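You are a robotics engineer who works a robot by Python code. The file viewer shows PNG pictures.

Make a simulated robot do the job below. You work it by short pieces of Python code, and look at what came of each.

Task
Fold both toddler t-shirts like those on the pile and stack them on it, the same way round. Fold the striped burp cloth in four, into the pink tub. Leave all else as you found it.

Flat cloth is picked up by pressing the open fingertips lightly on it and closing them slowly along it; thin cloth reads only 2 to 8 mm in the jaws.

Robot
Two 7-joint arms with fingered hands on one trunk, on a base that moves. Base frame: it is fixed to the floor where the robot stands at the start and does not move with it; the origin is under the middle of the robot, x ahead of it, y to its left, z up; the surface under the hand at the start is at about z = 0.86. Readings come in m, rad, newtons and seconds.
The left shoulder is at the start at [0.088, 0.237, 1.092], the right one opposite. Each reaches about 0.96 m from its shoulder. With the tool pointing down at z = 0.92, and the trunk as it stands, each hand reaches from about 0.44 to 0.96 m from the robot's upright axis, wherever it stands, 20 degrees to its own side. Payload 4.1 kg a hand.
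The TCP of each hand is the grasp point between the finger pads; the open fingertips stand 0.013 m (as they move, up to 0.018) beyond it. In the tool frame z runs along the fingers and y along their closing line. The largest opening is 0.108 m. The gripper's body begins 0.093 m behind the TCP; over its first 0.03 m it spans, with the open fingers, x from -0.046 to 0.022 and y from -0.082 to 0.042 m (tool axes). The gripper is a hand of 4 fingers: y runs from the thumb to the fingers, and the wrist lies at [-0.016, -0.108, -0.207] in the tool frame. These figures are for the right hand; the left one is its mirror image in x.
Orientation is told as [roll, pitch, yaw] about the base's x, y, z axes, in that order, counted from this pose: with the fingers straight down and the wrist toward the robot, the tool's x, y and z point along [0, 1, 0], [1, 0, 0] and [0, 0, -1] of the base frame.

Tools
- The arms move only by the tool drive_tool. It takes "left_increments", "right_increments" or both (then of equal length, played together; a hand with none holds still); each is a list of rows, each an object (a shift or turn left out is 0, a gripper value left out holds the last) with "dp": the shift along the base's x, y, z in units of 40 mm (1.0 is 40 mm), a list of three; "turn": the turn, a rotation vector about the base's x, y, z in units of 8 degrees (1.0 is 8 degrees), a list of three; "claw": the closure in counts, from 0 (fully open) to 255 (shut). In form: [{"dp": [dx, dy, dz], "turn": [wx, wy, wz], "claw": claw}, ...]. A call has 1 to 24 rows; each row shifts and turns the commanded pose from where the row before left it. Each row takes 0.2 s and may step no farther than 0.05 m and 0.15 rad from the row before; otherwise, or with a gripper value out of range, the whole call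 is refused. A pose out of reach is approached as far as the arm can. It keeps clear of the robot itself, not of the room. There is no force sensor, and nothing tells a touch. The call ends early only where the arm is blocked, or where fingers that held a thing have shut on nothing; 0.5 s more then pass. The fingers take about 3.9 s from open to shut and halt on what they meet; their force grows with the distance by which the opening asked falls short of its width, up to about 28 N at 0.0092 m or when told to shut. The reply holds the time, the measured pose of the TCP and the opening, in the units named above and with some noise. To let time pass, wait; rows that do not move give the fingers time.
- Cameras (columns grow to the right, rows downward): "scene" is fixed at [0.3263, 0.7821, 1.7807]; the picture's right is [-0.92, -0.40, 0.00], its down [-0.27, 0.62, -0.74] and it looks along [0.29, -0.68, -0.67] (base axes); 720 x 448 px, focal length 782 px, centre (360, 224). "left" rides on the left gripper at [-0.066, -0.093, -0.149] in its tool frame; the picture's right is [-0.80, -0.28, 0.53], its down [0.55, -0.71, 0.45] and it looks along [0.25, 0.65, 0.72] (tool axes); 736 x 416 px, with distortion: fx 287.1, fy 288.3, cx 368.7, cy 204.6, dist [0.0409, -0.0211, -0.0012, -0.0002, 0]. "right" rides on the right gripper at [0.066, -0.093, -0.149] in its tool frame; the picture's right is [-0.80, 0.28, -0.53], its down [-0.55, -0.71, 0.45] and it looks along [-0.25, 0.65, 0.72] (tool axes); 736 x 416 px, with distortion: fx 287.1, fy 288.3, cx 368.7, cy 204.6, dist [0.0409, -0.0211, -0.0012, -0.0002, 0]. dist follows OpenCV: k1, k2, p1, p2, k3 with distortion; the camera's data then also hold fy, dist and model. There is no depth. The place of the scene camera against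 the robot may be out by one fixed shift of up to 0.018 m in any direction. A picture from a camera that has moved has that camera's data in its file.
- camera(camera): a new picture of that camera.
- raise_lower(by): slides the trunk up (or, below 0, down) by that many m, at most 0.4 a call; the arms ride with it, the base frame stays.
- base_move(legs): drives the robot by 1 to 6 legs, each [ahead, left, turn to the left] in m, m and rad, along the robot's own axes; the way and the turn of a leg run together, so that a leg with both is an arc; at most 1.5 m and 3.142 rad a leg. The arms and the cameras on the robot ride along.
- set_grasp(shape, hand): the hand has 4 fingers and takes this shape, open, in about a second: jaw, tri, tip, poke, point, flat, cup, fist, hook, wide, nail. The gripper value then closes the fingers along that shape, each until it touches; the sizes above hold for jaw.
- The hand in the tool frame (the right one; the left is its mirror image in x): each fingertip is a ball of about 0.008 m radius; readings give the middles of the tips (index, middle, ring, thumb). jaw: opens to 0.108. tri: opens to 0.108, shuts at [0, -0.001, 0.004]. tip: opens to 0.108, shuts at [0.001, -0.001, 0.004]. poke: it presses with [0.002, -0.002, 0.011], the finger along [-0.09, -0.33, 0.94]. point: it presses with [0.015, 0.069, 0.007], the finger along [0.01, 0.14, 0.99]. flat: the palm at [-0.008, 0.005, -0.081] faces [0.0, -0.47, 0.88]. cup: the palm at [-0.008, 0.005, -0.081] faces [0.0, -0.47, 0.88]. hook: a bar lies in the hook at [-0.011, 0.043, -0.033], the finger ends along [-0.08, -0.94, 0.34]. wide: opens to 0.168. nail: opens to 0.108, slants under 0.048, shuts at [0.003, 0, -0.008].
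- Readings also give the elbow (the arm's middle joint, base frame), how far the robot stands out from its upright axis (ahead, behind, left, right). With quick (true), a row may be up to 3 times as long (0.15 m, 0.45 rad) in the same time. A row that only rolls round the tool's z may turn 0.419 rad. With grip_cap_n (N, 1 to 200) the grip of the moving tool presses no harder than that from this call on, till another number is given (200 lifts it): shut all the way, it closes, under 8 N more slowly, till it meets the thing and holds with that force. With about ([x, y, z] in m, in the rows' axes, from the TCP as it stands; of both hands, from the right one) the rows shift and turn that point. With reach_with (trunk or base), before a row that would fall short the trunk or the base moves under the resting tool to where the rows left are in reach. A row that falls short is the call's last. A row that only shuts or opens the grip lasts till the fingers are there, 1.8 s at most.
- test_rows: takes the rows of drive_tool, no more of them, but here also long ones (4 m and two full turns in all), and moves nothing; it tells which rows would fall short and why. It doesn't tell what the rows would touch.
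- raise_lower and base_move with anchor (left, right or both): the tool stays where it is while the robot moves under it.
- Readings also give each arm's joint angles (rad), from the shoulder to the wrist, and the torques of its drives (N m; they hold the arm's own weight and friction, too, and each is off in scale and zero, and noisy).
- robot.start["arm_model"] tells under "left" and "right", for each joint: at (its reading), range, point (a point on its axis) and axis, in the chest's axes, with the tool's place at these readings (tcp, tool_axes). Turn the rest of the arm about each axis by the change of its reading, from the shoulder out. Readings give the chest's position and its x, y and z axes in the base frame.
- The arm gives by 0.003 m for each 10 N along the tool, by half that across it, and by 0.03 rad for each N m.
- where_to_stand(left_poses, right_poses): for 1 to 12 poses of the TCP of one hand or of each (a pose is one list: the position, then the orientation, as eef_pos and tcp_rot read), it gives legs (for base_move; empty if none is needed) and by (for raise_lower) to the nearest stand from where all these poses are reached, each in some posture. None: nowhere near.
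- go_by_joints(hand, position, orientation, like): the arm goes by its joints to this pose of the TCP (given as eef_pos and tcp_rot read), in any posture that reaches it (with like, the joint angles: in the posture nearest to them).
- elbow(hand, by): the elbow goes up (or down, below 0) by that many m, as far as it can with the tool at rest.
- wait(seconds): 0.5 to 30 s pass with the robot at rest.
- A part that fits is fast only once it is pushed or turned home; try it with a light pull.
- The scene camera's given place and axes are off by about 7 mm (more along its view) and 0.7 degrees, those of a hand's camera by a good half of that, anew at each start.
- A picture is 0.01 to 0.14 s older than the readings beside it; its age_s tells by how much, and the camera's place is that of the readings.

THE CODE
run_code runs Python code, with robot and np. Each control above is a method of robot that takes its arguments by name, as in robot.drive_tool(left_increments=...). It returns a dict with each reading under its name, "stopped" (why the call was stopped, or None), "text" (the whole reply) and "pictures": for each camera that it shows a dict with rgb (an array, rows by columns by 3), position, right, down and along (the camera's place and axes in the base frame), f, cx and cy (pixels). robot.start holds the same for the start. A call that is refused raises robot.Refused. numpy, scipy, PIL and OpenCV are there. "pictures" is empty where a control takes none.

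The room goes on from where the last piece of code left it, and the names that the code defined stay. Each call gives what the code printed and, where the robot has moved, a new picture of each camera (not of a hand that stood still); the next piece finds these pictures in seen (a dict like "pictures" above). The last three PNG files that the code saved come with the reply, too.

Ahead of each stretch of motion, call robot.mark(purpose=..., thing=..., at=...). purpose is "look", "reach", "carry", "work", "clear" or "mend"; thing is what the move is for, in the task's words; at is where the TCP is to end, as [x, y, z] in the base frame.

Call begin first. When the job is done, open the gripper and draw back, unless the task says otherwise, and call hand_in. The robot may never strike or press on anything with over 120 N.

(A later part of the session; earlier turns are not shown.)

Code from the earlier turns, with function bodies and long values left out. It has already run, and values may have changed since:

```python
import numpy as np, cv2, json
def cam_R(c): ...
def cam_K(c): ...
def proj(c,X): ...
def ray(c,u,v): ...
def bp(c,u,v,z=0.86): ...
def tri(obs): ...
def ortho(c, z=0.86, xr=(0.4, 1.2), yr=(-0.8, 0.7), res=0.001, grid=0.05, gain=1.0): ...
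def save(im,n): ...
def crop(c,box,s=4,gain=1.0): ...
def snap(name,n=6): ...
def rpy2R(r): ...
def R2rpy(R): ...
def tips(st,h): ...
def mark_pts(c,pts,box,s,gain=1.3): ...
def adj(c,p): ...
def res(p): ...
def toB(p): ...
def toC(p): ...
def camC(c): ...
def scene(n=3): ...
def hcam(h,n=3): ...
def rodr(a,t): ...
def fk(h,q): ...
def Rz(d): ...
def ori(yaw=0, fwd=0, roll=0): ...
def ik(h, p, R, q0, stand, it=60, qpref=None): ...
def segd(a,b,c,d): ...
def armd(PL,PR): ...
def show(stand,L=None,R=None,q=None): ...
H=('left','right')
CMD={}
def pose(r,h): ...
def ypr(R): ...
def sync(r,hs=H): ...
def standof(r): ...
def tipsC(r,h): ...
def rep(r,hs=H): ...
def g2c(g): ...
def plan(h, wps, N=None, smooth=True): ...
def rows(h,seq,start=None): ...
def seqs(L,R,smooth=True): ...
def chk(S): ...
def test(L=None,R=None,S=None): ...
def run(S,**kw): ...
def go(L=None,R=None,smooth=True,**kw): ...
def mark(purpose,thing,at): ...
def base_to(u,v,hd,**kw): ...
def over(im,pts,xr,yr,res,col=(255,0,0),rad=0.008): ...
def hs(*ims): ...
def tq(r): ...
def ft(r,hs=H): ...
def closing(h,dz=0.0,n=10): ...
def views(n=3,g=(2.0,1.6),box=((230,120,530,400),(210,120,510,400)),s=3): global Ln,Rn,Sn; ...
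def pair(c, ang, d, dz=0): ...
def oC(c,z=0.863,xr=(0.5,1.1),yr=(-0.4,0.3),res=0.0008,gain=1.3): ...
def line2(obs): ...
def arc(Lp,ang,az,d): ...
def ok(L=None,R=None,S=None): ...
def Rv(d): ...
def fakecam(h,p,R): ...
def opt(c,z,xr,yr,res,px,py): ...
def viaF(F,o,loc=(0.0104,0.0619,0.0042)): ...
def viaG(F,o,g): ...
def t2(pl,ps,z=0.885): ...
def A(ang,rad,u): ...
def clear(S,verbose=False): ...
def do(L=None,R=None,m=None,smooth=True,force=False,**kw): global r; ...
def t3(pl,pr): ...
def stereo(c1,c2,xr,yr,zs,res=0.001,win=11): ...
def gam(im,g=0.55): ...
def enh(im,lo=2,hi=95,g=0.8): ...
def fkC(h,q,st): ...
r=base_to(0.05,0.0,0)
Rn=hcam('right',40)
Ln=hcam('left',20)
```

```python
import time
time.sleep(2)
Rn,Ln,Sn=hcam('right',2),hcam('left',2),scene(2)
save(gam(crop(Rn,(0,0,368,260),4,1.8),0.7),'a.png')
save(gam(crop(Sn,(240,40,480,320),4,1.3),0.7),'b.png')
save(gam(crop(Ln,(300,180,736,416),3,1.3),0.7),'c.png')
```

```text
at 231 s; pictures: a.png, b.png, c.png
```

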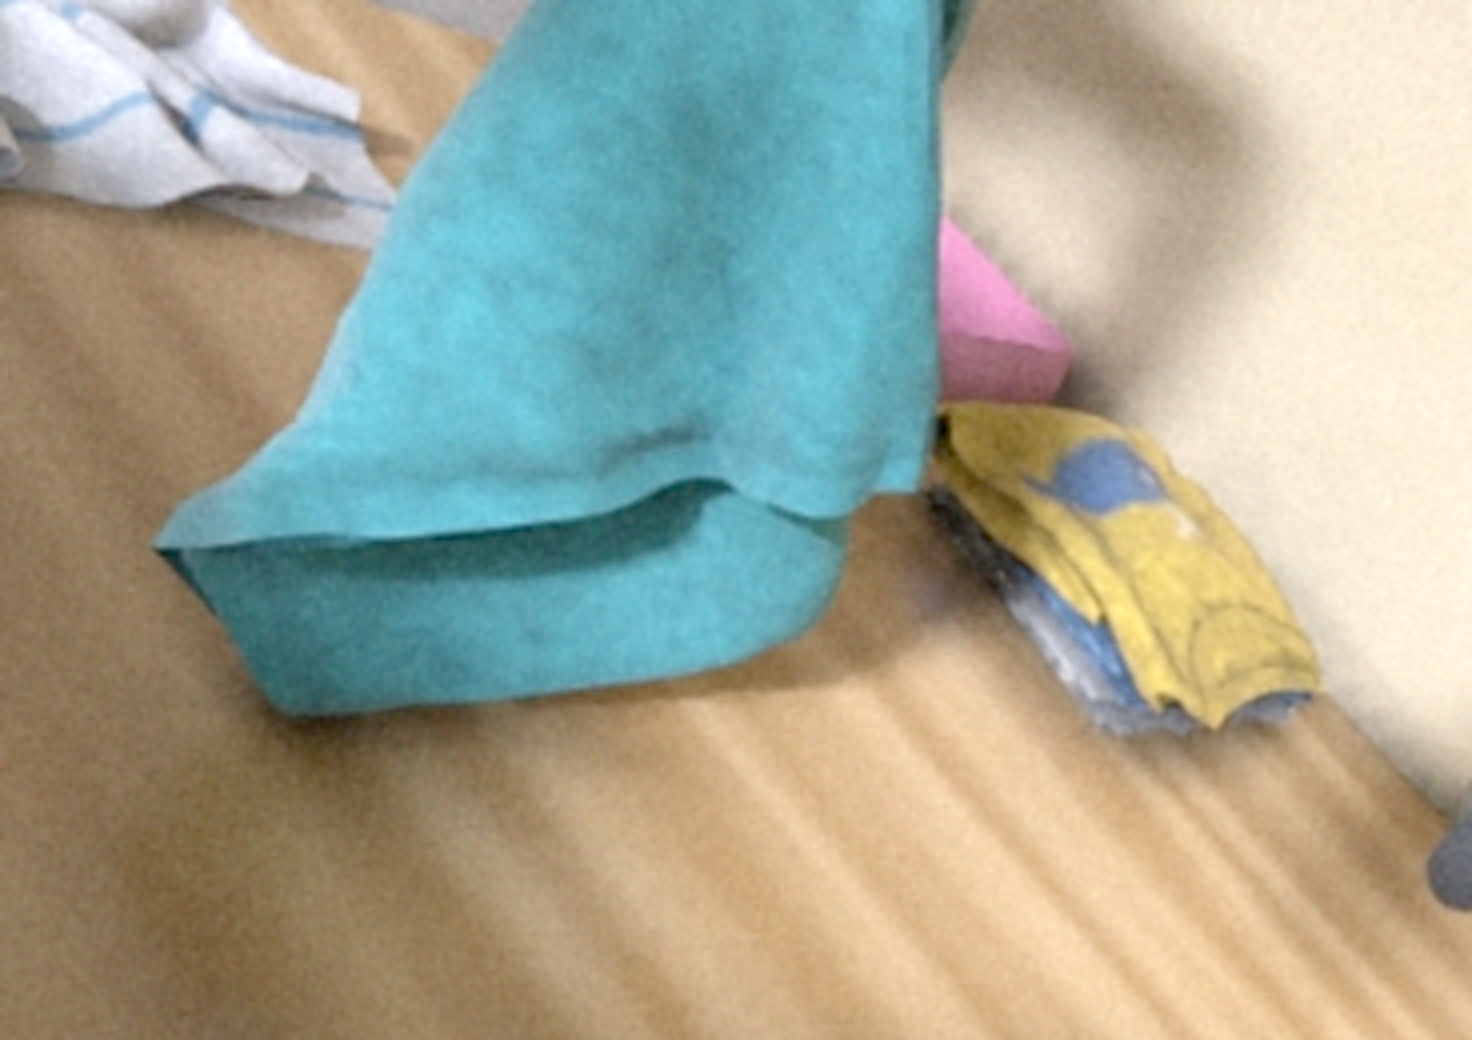

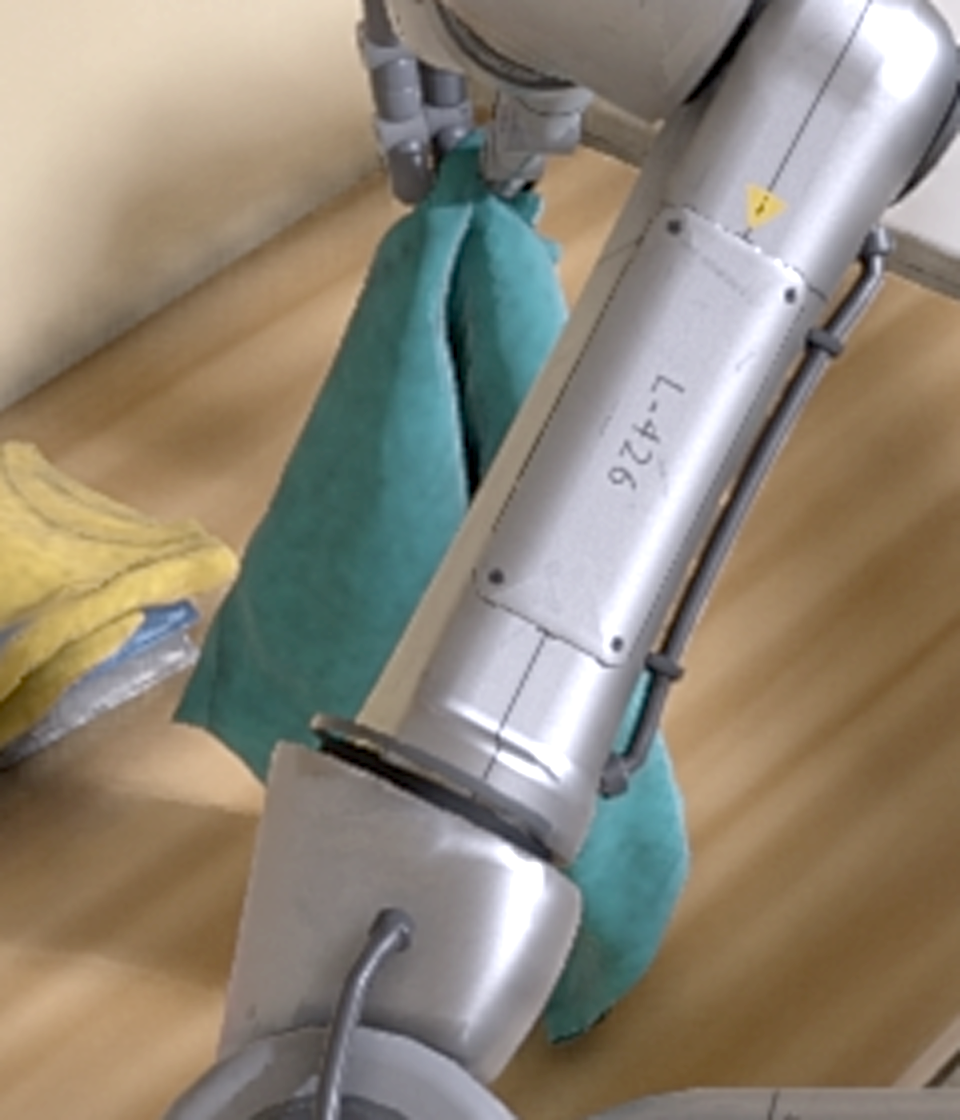

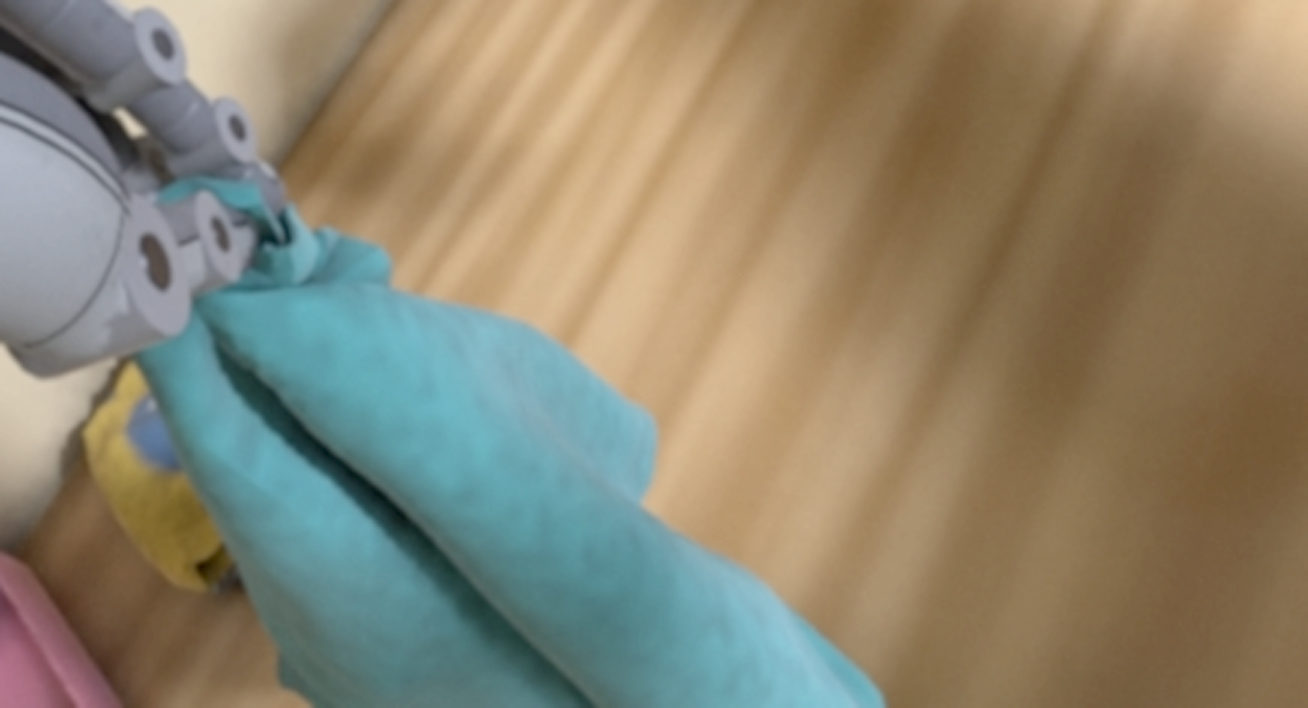

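```python
mark('carry','teal t-shirt',(0.70,0.08,1.36))
r=robot.raise_lower(by=0.065); sync(r); rep(r)
do(L=[(7,(0.71,0.07,1.35),(-35,22,0),None)],R=[(7,(0.61,-0.17,1.17),(25,26,0),0.045)],m=('carry','teal t-shirt'))
time.sleep(2)
Rn,Ln,Sn=hcam('right',2),hcam('left',2),scene(2)
save(gam(crop(Rn,(0,0,368,260),4,1.8),0.7),'a.png')
save(gam(crop(Sn,(240,0,520,320),4,1.3),0.7),'b.png')
save(gam(crop(Ln,(300,180,736,416),3,1.3),0.7),'c.png')
```

```text
t 231.9 stopped: None stand [ 0.049 -0.002  0.144  1.256]
  left [0.6794 0.1291 1.2843] [-35.1  15.    0.1] d [0. 0. 0.] gap 0.0 tipz [1.2724 1.2746 1.2775 1.2771] q [ 1.16  0.92 -0.45  2.15  1.18 -1.49  0.67] elb [0.45 0.47 1.23]
  right [ 0.6003 -0.1606  1.1652] [25.1 20.  -0.1] d [0. 0. 0.] gap 0.0502 tipz [1.1656 1.1641 1.1686 1.1428] q [ 1.61  1.46 -1.34  2.29 -2.11  0.83 -2.05] elb [ 0.33 -0.55  1.39]
t 234.8 stopped: None stand [ 0.049 -0.002  0.144  1.256]
  left [0.7101 0.0698 1.3517] [-34.8  22.3  -0.2] d [ 0.1 -0.2  1.7] gap 0.0 tipz [1.3414 1.3432 1.3449 1.3447] q [ 1.31  0.8  -0.5   2.03  1.07 -1.46  0.7 ] elb [0.48 0.42 1.26]
  right [ 0.6106 -0.1701  1.1703] [25.  25.7  0.2] d [ 0.6 -0.1  0.3] gap 0.0454 tipz [1.1724 1.1717 1.1757 1.1463] q [ 1.55  1.51 -1.31  2.32 -2.24  0.77 -1.97] elb [ 0.31 -0.56  1.38]
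at 237 s; pictures: scene, right, left, a.png, b.png, c.png
```

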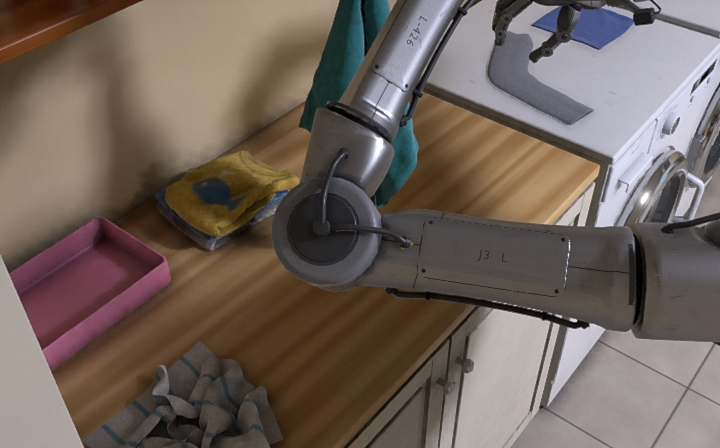

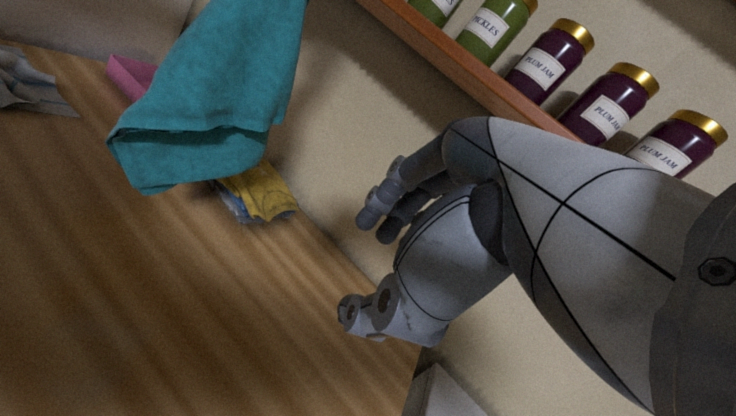

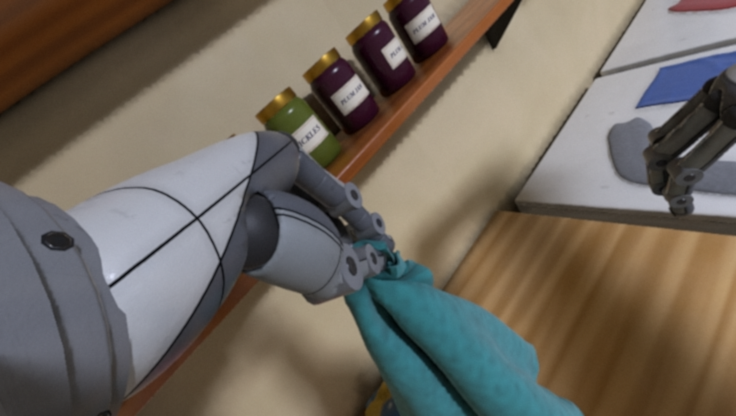

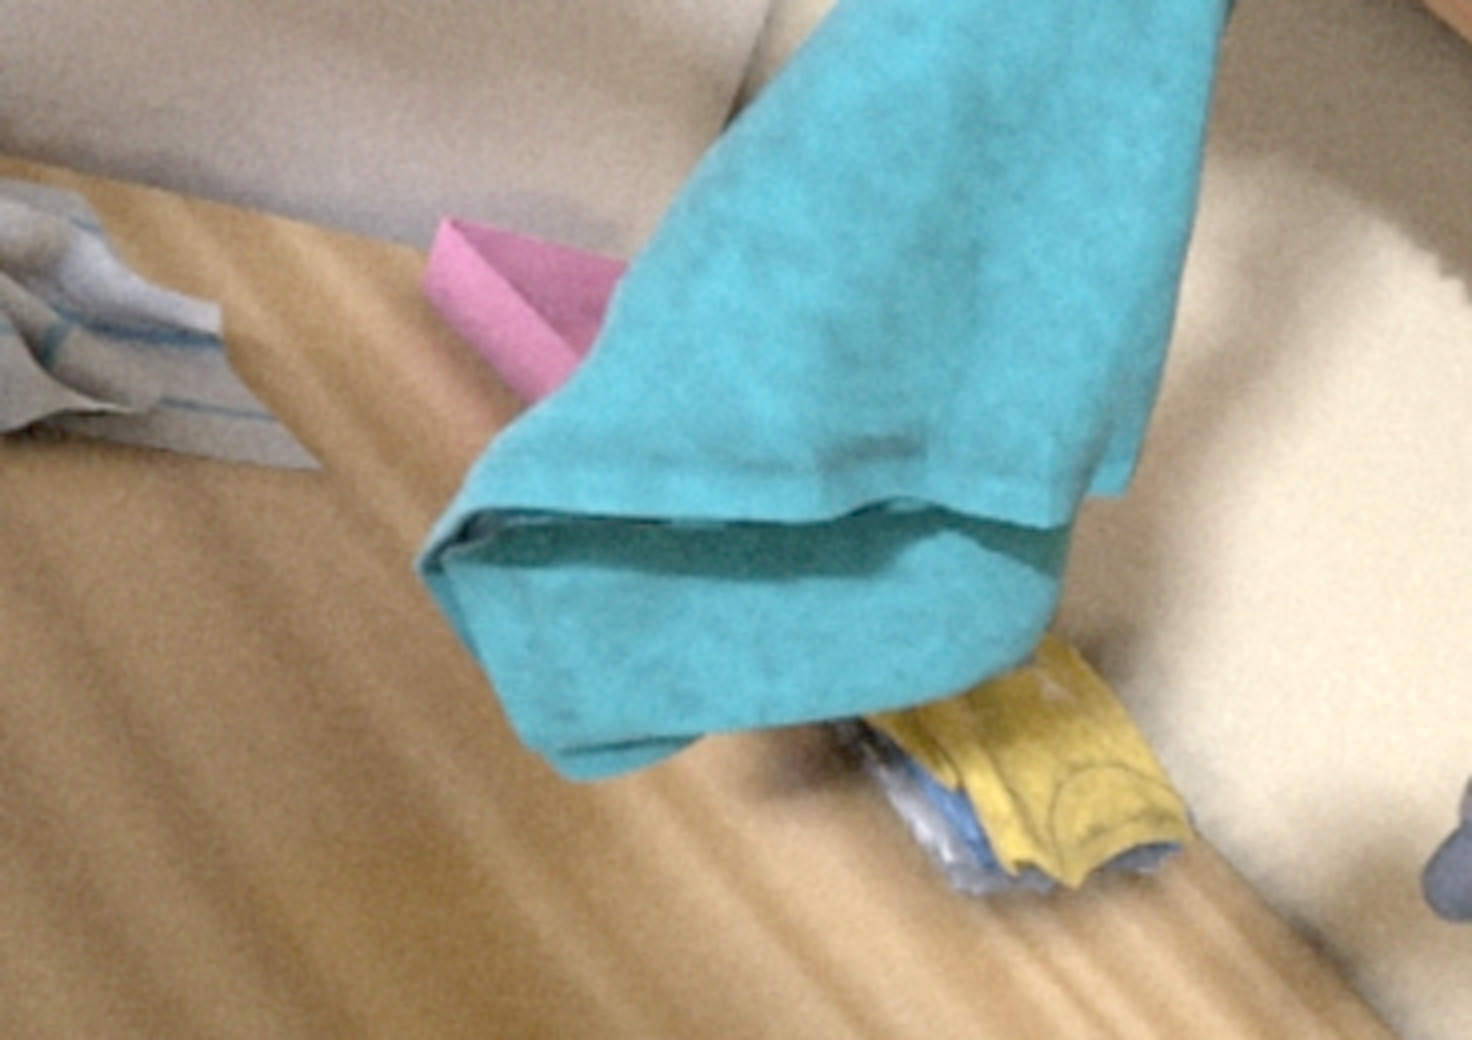

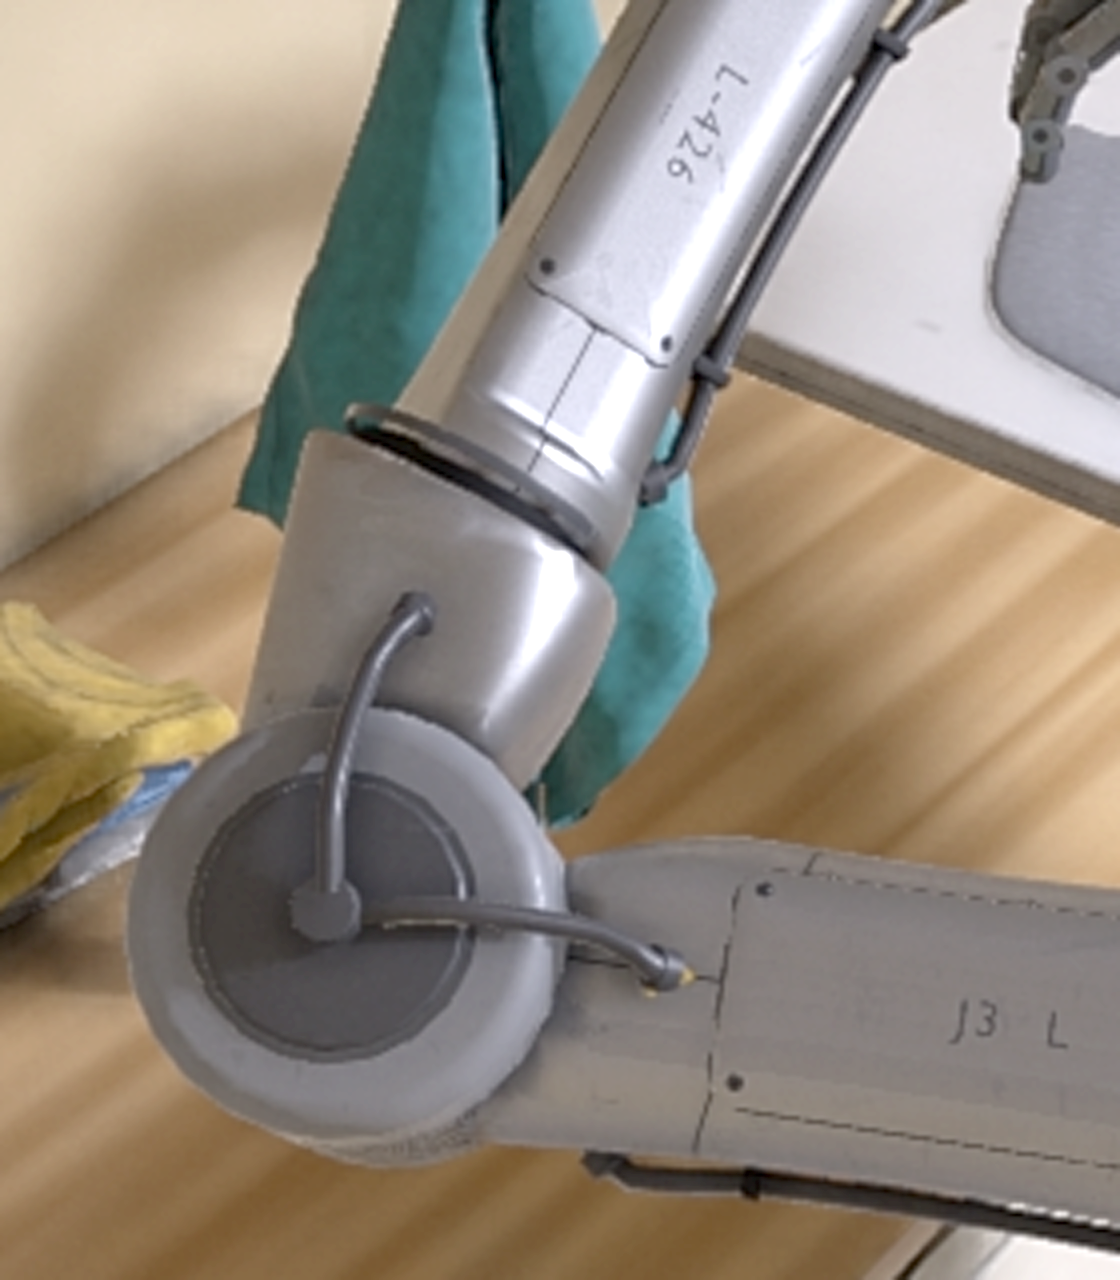

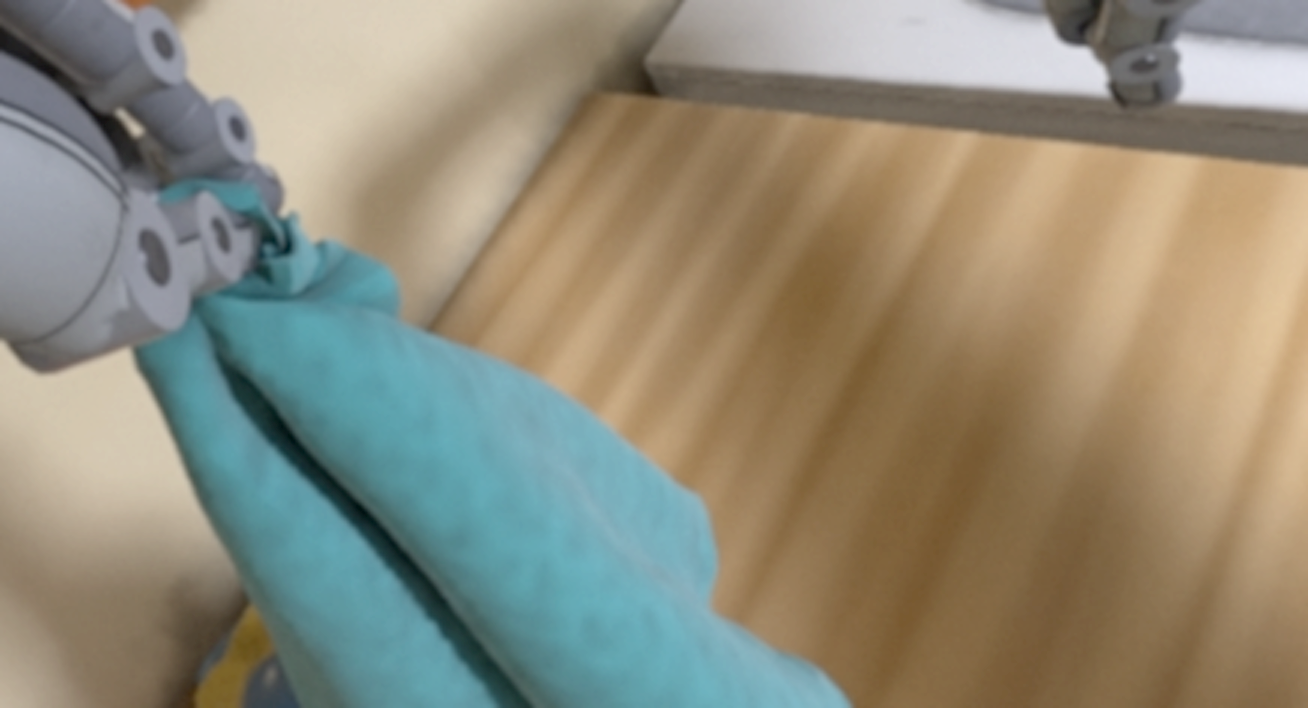

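```python
Lp=CMD['left'][0]
for n,a,b in [('farcorner',(298.8,126.3),(281,123)),('bottom',(378,206),(144,195)),('bottom2',(386,203),(136,187)),('hemturn',(418,148),(105,142))]:
    p,e=tri([(Sn,*a),(Rn,*b)]); print(n,np.round(p,3),np.round(e,1).tolist(),np.linalg.norm(p-Lp).round(3))
print(Rn['position'])
for px in [(264,131),(225,124),(105,142),(265,145),(240,172)]:
    print(px)
    d=ray(Rn,*px)
    d=d[1] if isinstance(d,tuple) else d
    d=d/np.linalg.norm(d)
    for t in np.arange(0.26,0.48,0.03):
        p=Rn['position']+t*d; print('   ',round(t,2),np.round(p,3),np.linalg.norm(p-Lp).round(3),np.round(proj(Ln,p)),np.round(proj(Sn,p)))
```

```text
farcorner [0.842 0.097 1.087] [[-2.8, -11.9], [-10.8, 5.0]] 0.295
bottom [0.683 0.088 0.977] [[0.3, 0.5], [0.7, -0.4]] 0.375
bottom2 [0.669 0.088 0.992] [[-0.1, -0.1], [-0.3, 0.1]] 0.361
hemturn [0.62  0.061 1.088] [[6.8, 9.3], [21.4, -8.5]] 0.277
[ 0.44978678 -0.17403512  1.266     ]
(264, 131)
    0.26 [ 0.647 -0.034  1.17 ] 0.217 [623. 318.] [450.  75.]
    0.29 [ 0.67  -0.018  1.159] 0.214 [587. 329.] [431.  81.]
    0.32 [ 0.693 -0.002  1.148] 0.215 [555. 339.] [412.  87.]
    0.35 [0.716 0.014 1.137] 0.22 [528. 347.] [393.  92.]
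    0.38 [0.738 0.03  1.126] 0.229 [504. 354.] [375.  98.]
    0.41 [0.761 0.046 1.115] 0.241 [483. 360.] [356. 103.]
    0.44 [0.784 0.062 1.104] 0.257 [465. 366.] [338. 109.]
    0.47 [0.807 0.078 1.093] 0.275 [448. 371.] [321. 114.]
(225, 124)
    0.26 [ 0.628 -0.016  1.161] 0.224 [650. 356.] [454.  90.]
    0.29 [0.648 0.002 1.149] 0.221 [612. 370.] [435.  98.]
    0.32 [0.669 0.02  1.136] 0.223 [578. 381.] [416. 106.]
    0.35 [0.689 0.038 1.124] 0.229 [549. 391.] [397. 113.]
    0.38 [0.71  0.057 1.112] 0.238 [524. 400.] [379. 120.]
    0.41 [0.73  0.075 1.1  ] 0.251 [501. 408.] [360. 127.]
    0.44 [0.751 0.093 1.088] 0.266 [481. 415.] [342. 135.]
    0.47 [0.771 0.111 1.076] 0.284 [463. 421.] [324. 142.]
(105, 142)
    0.26 [0.57  0.006 1.122] 0.275 [749. 450.] [477. 134.]
    0.29 [0.584 0.027 1.105] 0.279 [715. 474.] [460. 146.]
    0.32 [0.598 0.048 1.089] 0.285 [684. 495.] [443. 158.]
    0.35 [0.612 0.068 1.072] 0.295 [654. 513.] [426. 171.]
    0.38 [0.625 0.089 1.055] 0.307 [627. 528.] [410. 183.]
    0.41 [0.639 0.11  1.039] 0.322 [602. 542.] [393. 195.]
    0.44 [0.653 0.131 1.022] 0.338 [580. 554.] [377. 206.]
    0.47 [0.667 0.151 1.006] 0.357 [559. 564.] [361. 218.]
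(265, 145)
    0.26 [ 0.648 -0.041  1.162] 0.228 [628. 316.] [452.  78.]
    0.29 [ 0.67  -0.026  1.15 ] 0.226 [593. 327.] [433.  84.]
    0.32 [ 0.693 -0.011  1.138] 0.228 [562. 336.] [415.  90.]
    0.35 [0.716 0.005 1.125] 0.234 [536. 344.] [396.  96.]
    0.38 [0.739 0.02  1.113] 0.244 [513. 351.] [378. 102.]
    0.41 [0.762 0.035 1.101] 0.256 [493. 357.] [361. 108.]
    0.44 [0.784 0.05  1.089] 0.272 [475. 363.] [343. 113.]
    0.47 [0.807 0.066 1.077] 0.29 [459. 368.] [326. 119.]
(240, 172)
    0.26 [ 0.633 -0.044  1.135] 0.255 [658. 337.] [460.  96.]
    0.29 [ 0.654 -0.029  1.12 ] 0.256 [624. 349.] [442. 103.]
    0.32 [ 0.676 -0.014  1.105] 0.261 [594. 359.] [424. 111.]
    0.35 [6.97e-01 1.00e-03 1.09e+00] 0.269 [569. 367.] [407. 119.]
    0.38 [0.718 0.016 1.075] 0.28 [546. 375.] [390. 126.]
    0.41 [0.739 0.031 1.06 ] 0.294 [526. 381.] [374. 133.]
    0.44 [0.76  0.046 1.045] 0.31 [509. 387.] [357. 141.]
    0.47 [0.782 0.061 1.03 ] 0.328 [493. 392.] [341. 148.]
at 237 s; pictures: none, as the robot has not moved
```

```python
time.sleep(2)
Rn,Ln=hcam('right',10),hcam('left',6)
save(hs(enh(crop(Ln,(440,270,600,416),6,1.0)),enh(crop(Rn,(160,30,320,176),6,1.0))),'a.png')
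st=standof(r); qn={h:np.array(r[h+'_joint angles']) for h in H}
for o in [(25,0,55),(25,10,45),(20,10,55),(30,0,40),(30,10,60)]:
    show(st,((0.71,0.07,1.35),(-35,22,0)),((0.705,0.03,1.15),o),qn)
```

```text
left ((0.71, 0.07, 1.35), (-35, 22, 0)) err 0.000 0.0 [ 1.38  0.9  -0.65  1.99  1.13 -1.31  0.73] elbow [0.46 0.44 1.3 ] wrist [0.57 0.19 1.5 ]
  right ((0.705, 0.03, 1.15), (25, 0, 55)) err 0.000 0.0 [ 1.13  0.76 -0.93  1.39 -1.17  0.76 -2.72] elbow [ 0.46 -0.42  1.19] wrist [ 0.68 -0.18  1.26]
   dist [0.45 0.4  0.27 0.2 ]
  left ((0.71, 0.07, 1.35), (-35, 22, 0)) err 0.000 0.0 [ 1.38  0.9  -0.65  1.99  1.13 -1.31  0.73] elbow [0.46 0.44 1.3 ] wrist [0.57 0.19 1.5 ]
  right ((0.705, 0.03, 1.15), (25, 10, 45)) err 0.000 0.0 [ 1.19  0.83 -1.02  1.49 -1.31  0.61 -2.72] elbow [ 0.46 -0.43  1.21] wrist [ 0.65 -0.17  1.26]
   dist [0.43 0.4  0.26 0.19]
  left ((0.71, 0.07, 1.35), (-35, 22, 0)) err 0.000 0.0 [ 1.38  0.9  -0.65  1.99  1.13 -1.31  0.73] elbow [0.46 0.44 1.3 ] wrist [0.57 0.19 1.5 ]
  right ((0.705, 0.03, 1.15), (20, 10, 55)) err 0.000 0.0 [ 1.06  0.8  -0.91  1.51 -1.31  0.55 -2.68] elbow [ 0.45 -0.44  1.17] wrist [ 0.65 -0.18  1.24]
   dist [0.46 0.4  0.28 0.2 ]
  left ((0.71, 0.07, 1.35), (-35, 22, 0)) err 0.000 0.0 [ 1.38  0.9  -0.65  1.99  1.13 -1.31  0.73] elbow [0.46 0.44 1.3 ] wrist [0.57 0.19 1.5 ]
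  right ((0.705, 0.03, 1.15), (30, 0, 40)) err 0.000 0.0 [ 1.31  0.79 -1.09  1.36 -1.22  0.84 -2.77] elbow [ 0.48 -0.41  1.25] wrist [ 0.68 -0.15  1.3 ]
   dist [0.41 0.39 0.23 0.18]
  left ((0.71, 0.07, 1.35), (-35, 22, 0)) err 0.000 0.0 [ 1.38  0.9  -0.65  1.99  1.13 -1.31  0.73] elbow [0.46 0.44 1.3 ] wrist [0.57 0.19 1.5 ]
  right ((0.705, 0.03, 1.15), (30, 10, 60)) err 0.000 0.0 [ 0.88  0.47 -0.41  1.31 -1.42  1.04 -2.95] elbow [ 0.44 -0.35  1.07] wrist [ 0.69 -0.19  1.22]
   dist [0.49 0.4  0.29 0.2 ]
at 238 s; pictures: a.png
```

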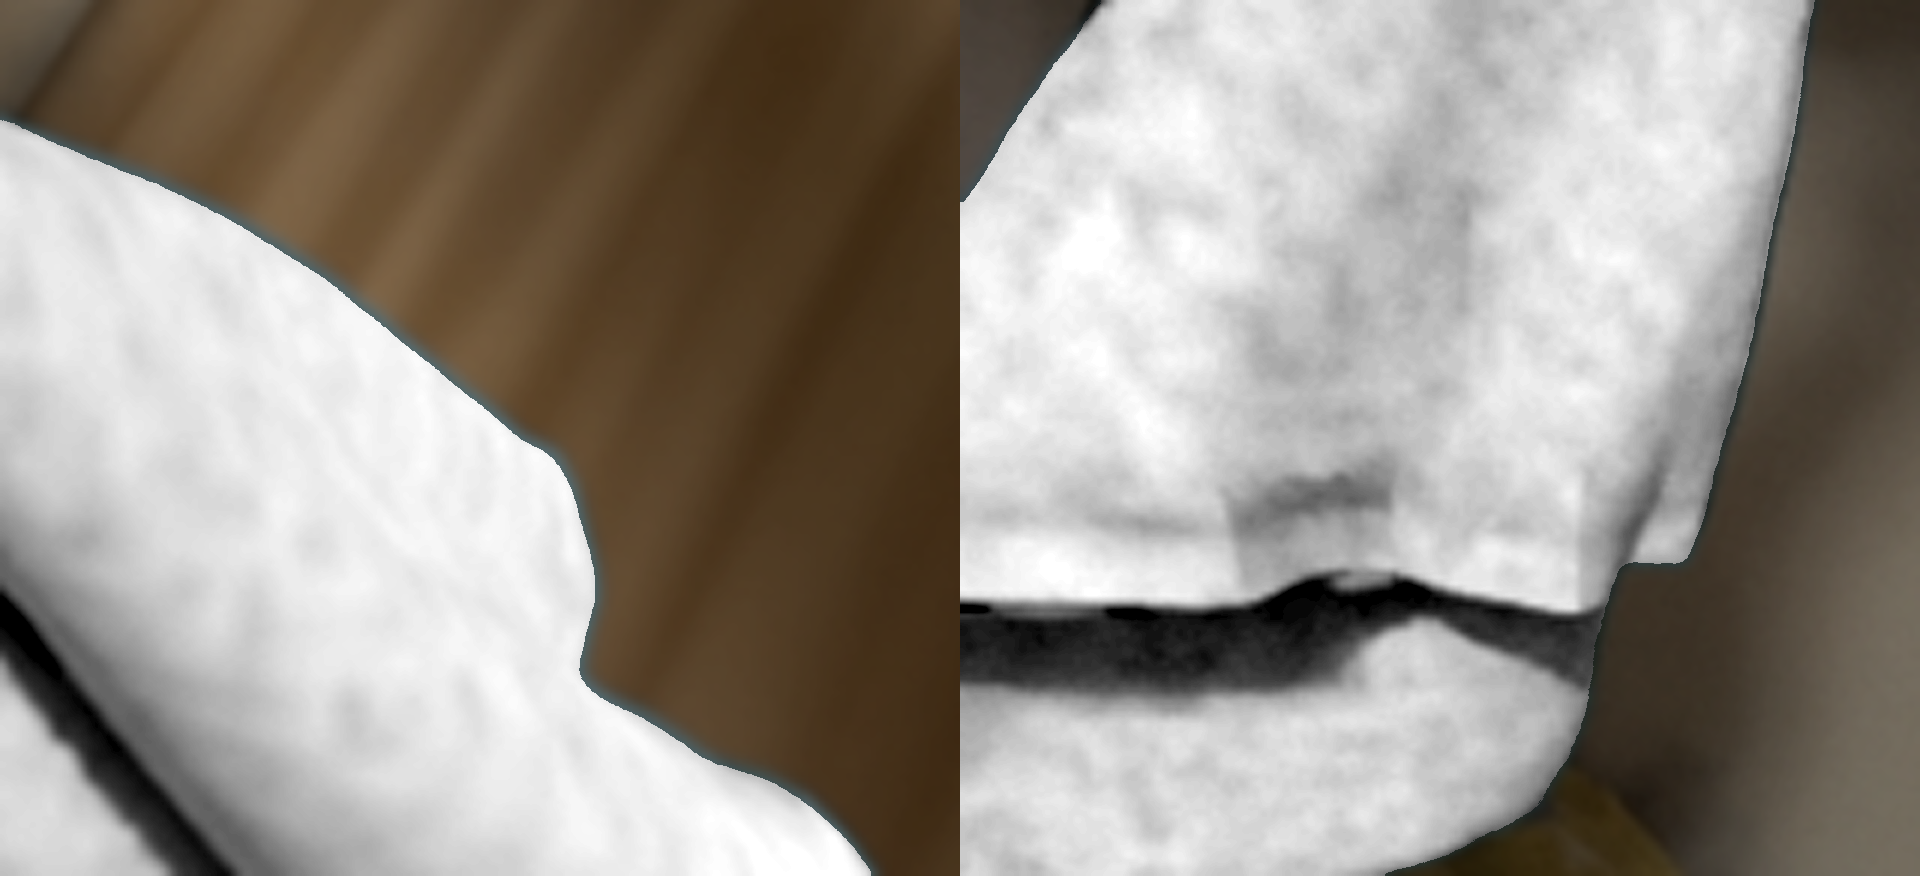

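```python
RA=Rn; LA=Ln; SA=scene(3)
do(R=[(9,(0.745,-0.055,1.19),(20,5,48),0.045)],m=('reach','teal t-shirt'))
Rn,Ln=hcam('right',8),hcam('left',3)
save(gam(crop(Rn,(100,60,500,416),4,1.8),0.7),'a.png')
save(gam(crop(Ln,(300,180,736,416),3,1.3),0.7),'c.png')
```

```text
t 240.3 stopped: None stand [ 0.049 -0.002  0.144  1.256]
  right [ 0.7444 -0.0549  1.1901] [19.7  4.9 48.2] d [-0.6  0.1  0.1] gap 0.0454 tipz [1.1885 1.1749 1.1643 1.1757] q [ 1.31  1.03 -1.19  1.46 -0.93  0.61 -2.87] elb [ 0.44 -0.48  1.27]
at 241 s; pictures: scene, right, a.png, c.png
```

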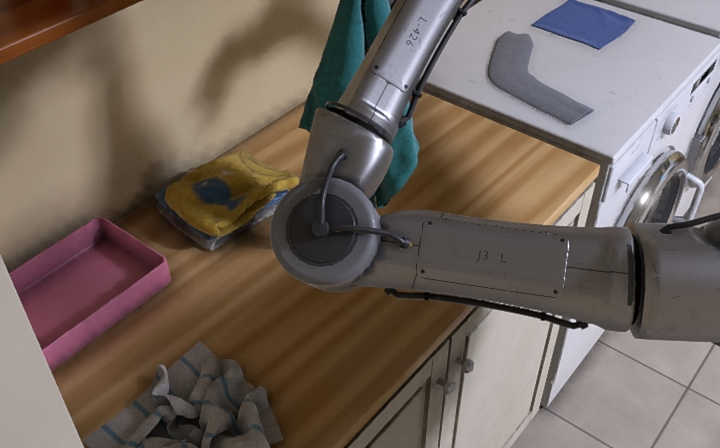

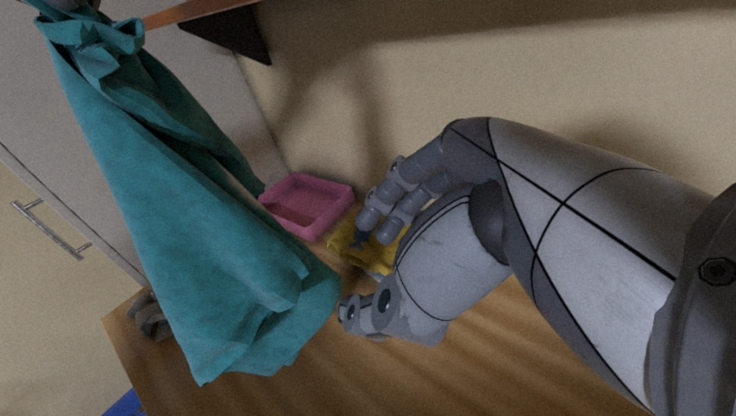

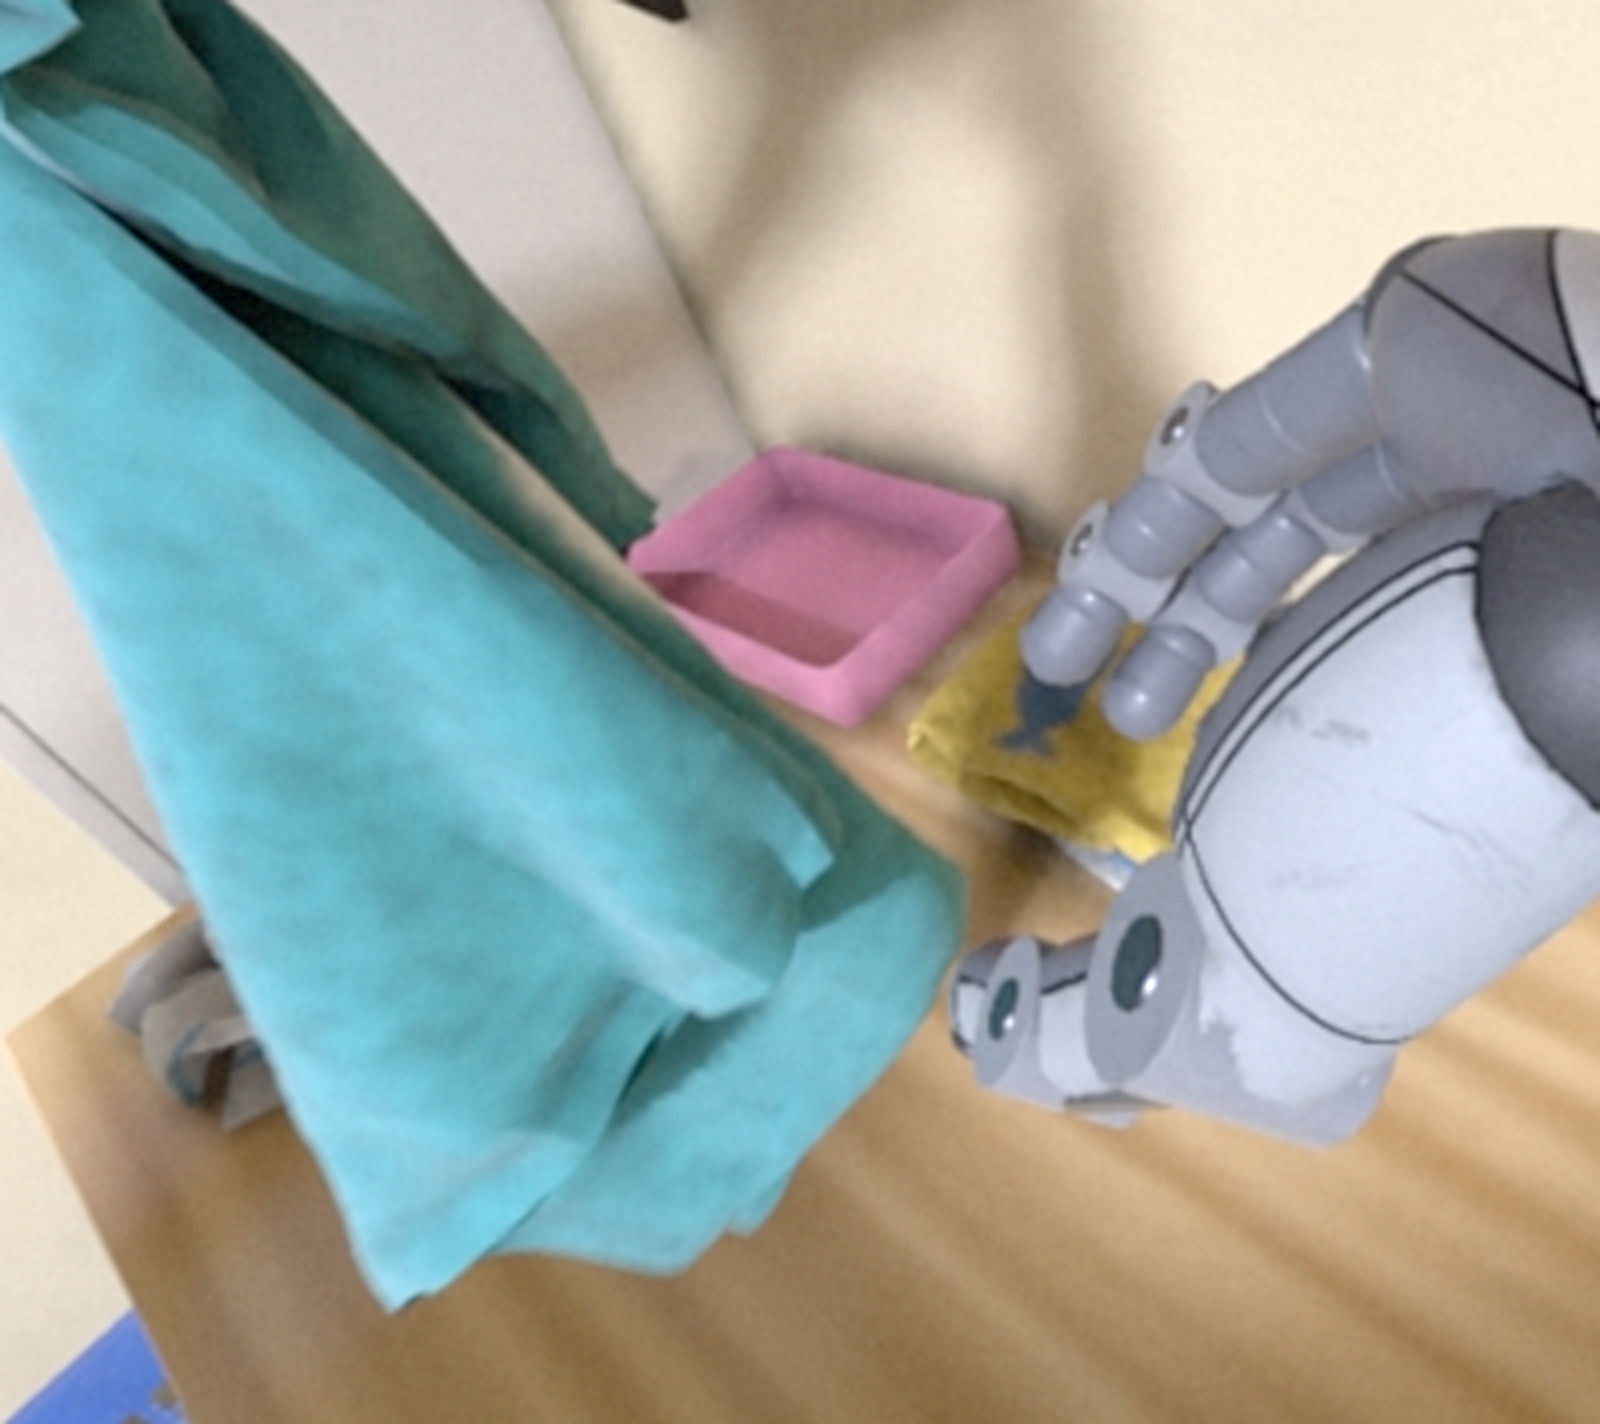

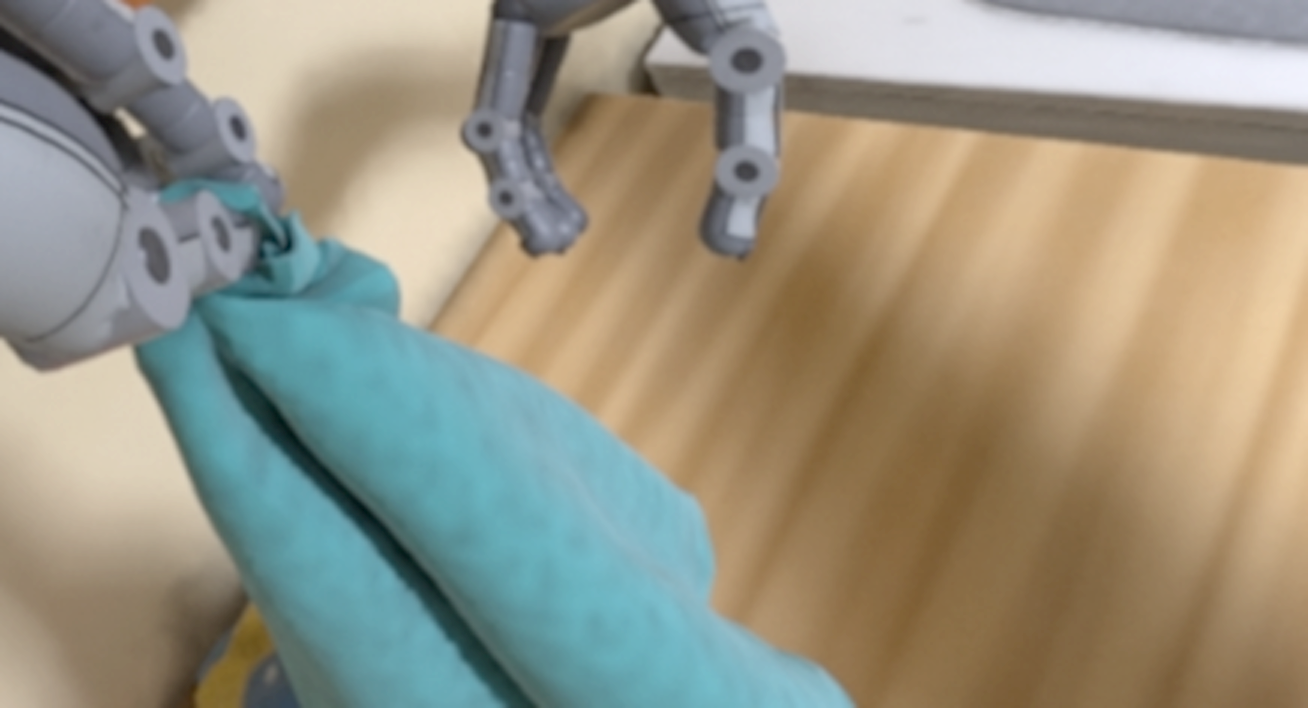

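```python
RB=Rn
def q4(x,y): return (100+x/4,60+y/4)
for n,a,b in [('corner',(281,123.5),q4(832,860)),('c2',(271,124),q4(800,890)),('bend',(263.5,131.5),q4(765,995)),('bend2',(240,127),q4(705,1015)),('hemturn',(105,142),q4(395,1308)),('lowcorner',(136,187),q4(680,1272))]:
    p,e=tri([(RA,*a),(RB,*b)]); print(n,np.round(p,3),np.round(e,1).tolist(),np.linalg.norm(p-Lp).round(3),np.round(proj(Ln,p)))
save(enh(crop(Rn,(20,0,360,400),4,1.0)),'a.png')
```

```text
corner [0.735 0.014 1.15 ] [[0.1, 0.2], [-0.3, -0.1]] 0.21 [505. 331.]
c2 [0.729 0.02  1.143] [[0.0, 0.1], [-0.1, -0.0]] 0.213 [511. 342.]
bend [0.709 0.009 1.14 ] [[-0.1, -0.2], [0.2, 0.2]] 0.219 [536. 344.]
bend2 [0.701 0.03  1.127] [[0.3, 0.8], [-0.9, -0.4]] 0.226 [539. 373.]
hemturn [0.622 0.088 1.062] [[-2.3, -4.7], [4.1, 2.2]] 0.302 [631. 528.]
lowcorner [0.665 0.083 0.997] [[-0.1, -0.1], [0.1, 0.1]] 0.356 [596. 497.]
at 241 s; pictures: a.png
```

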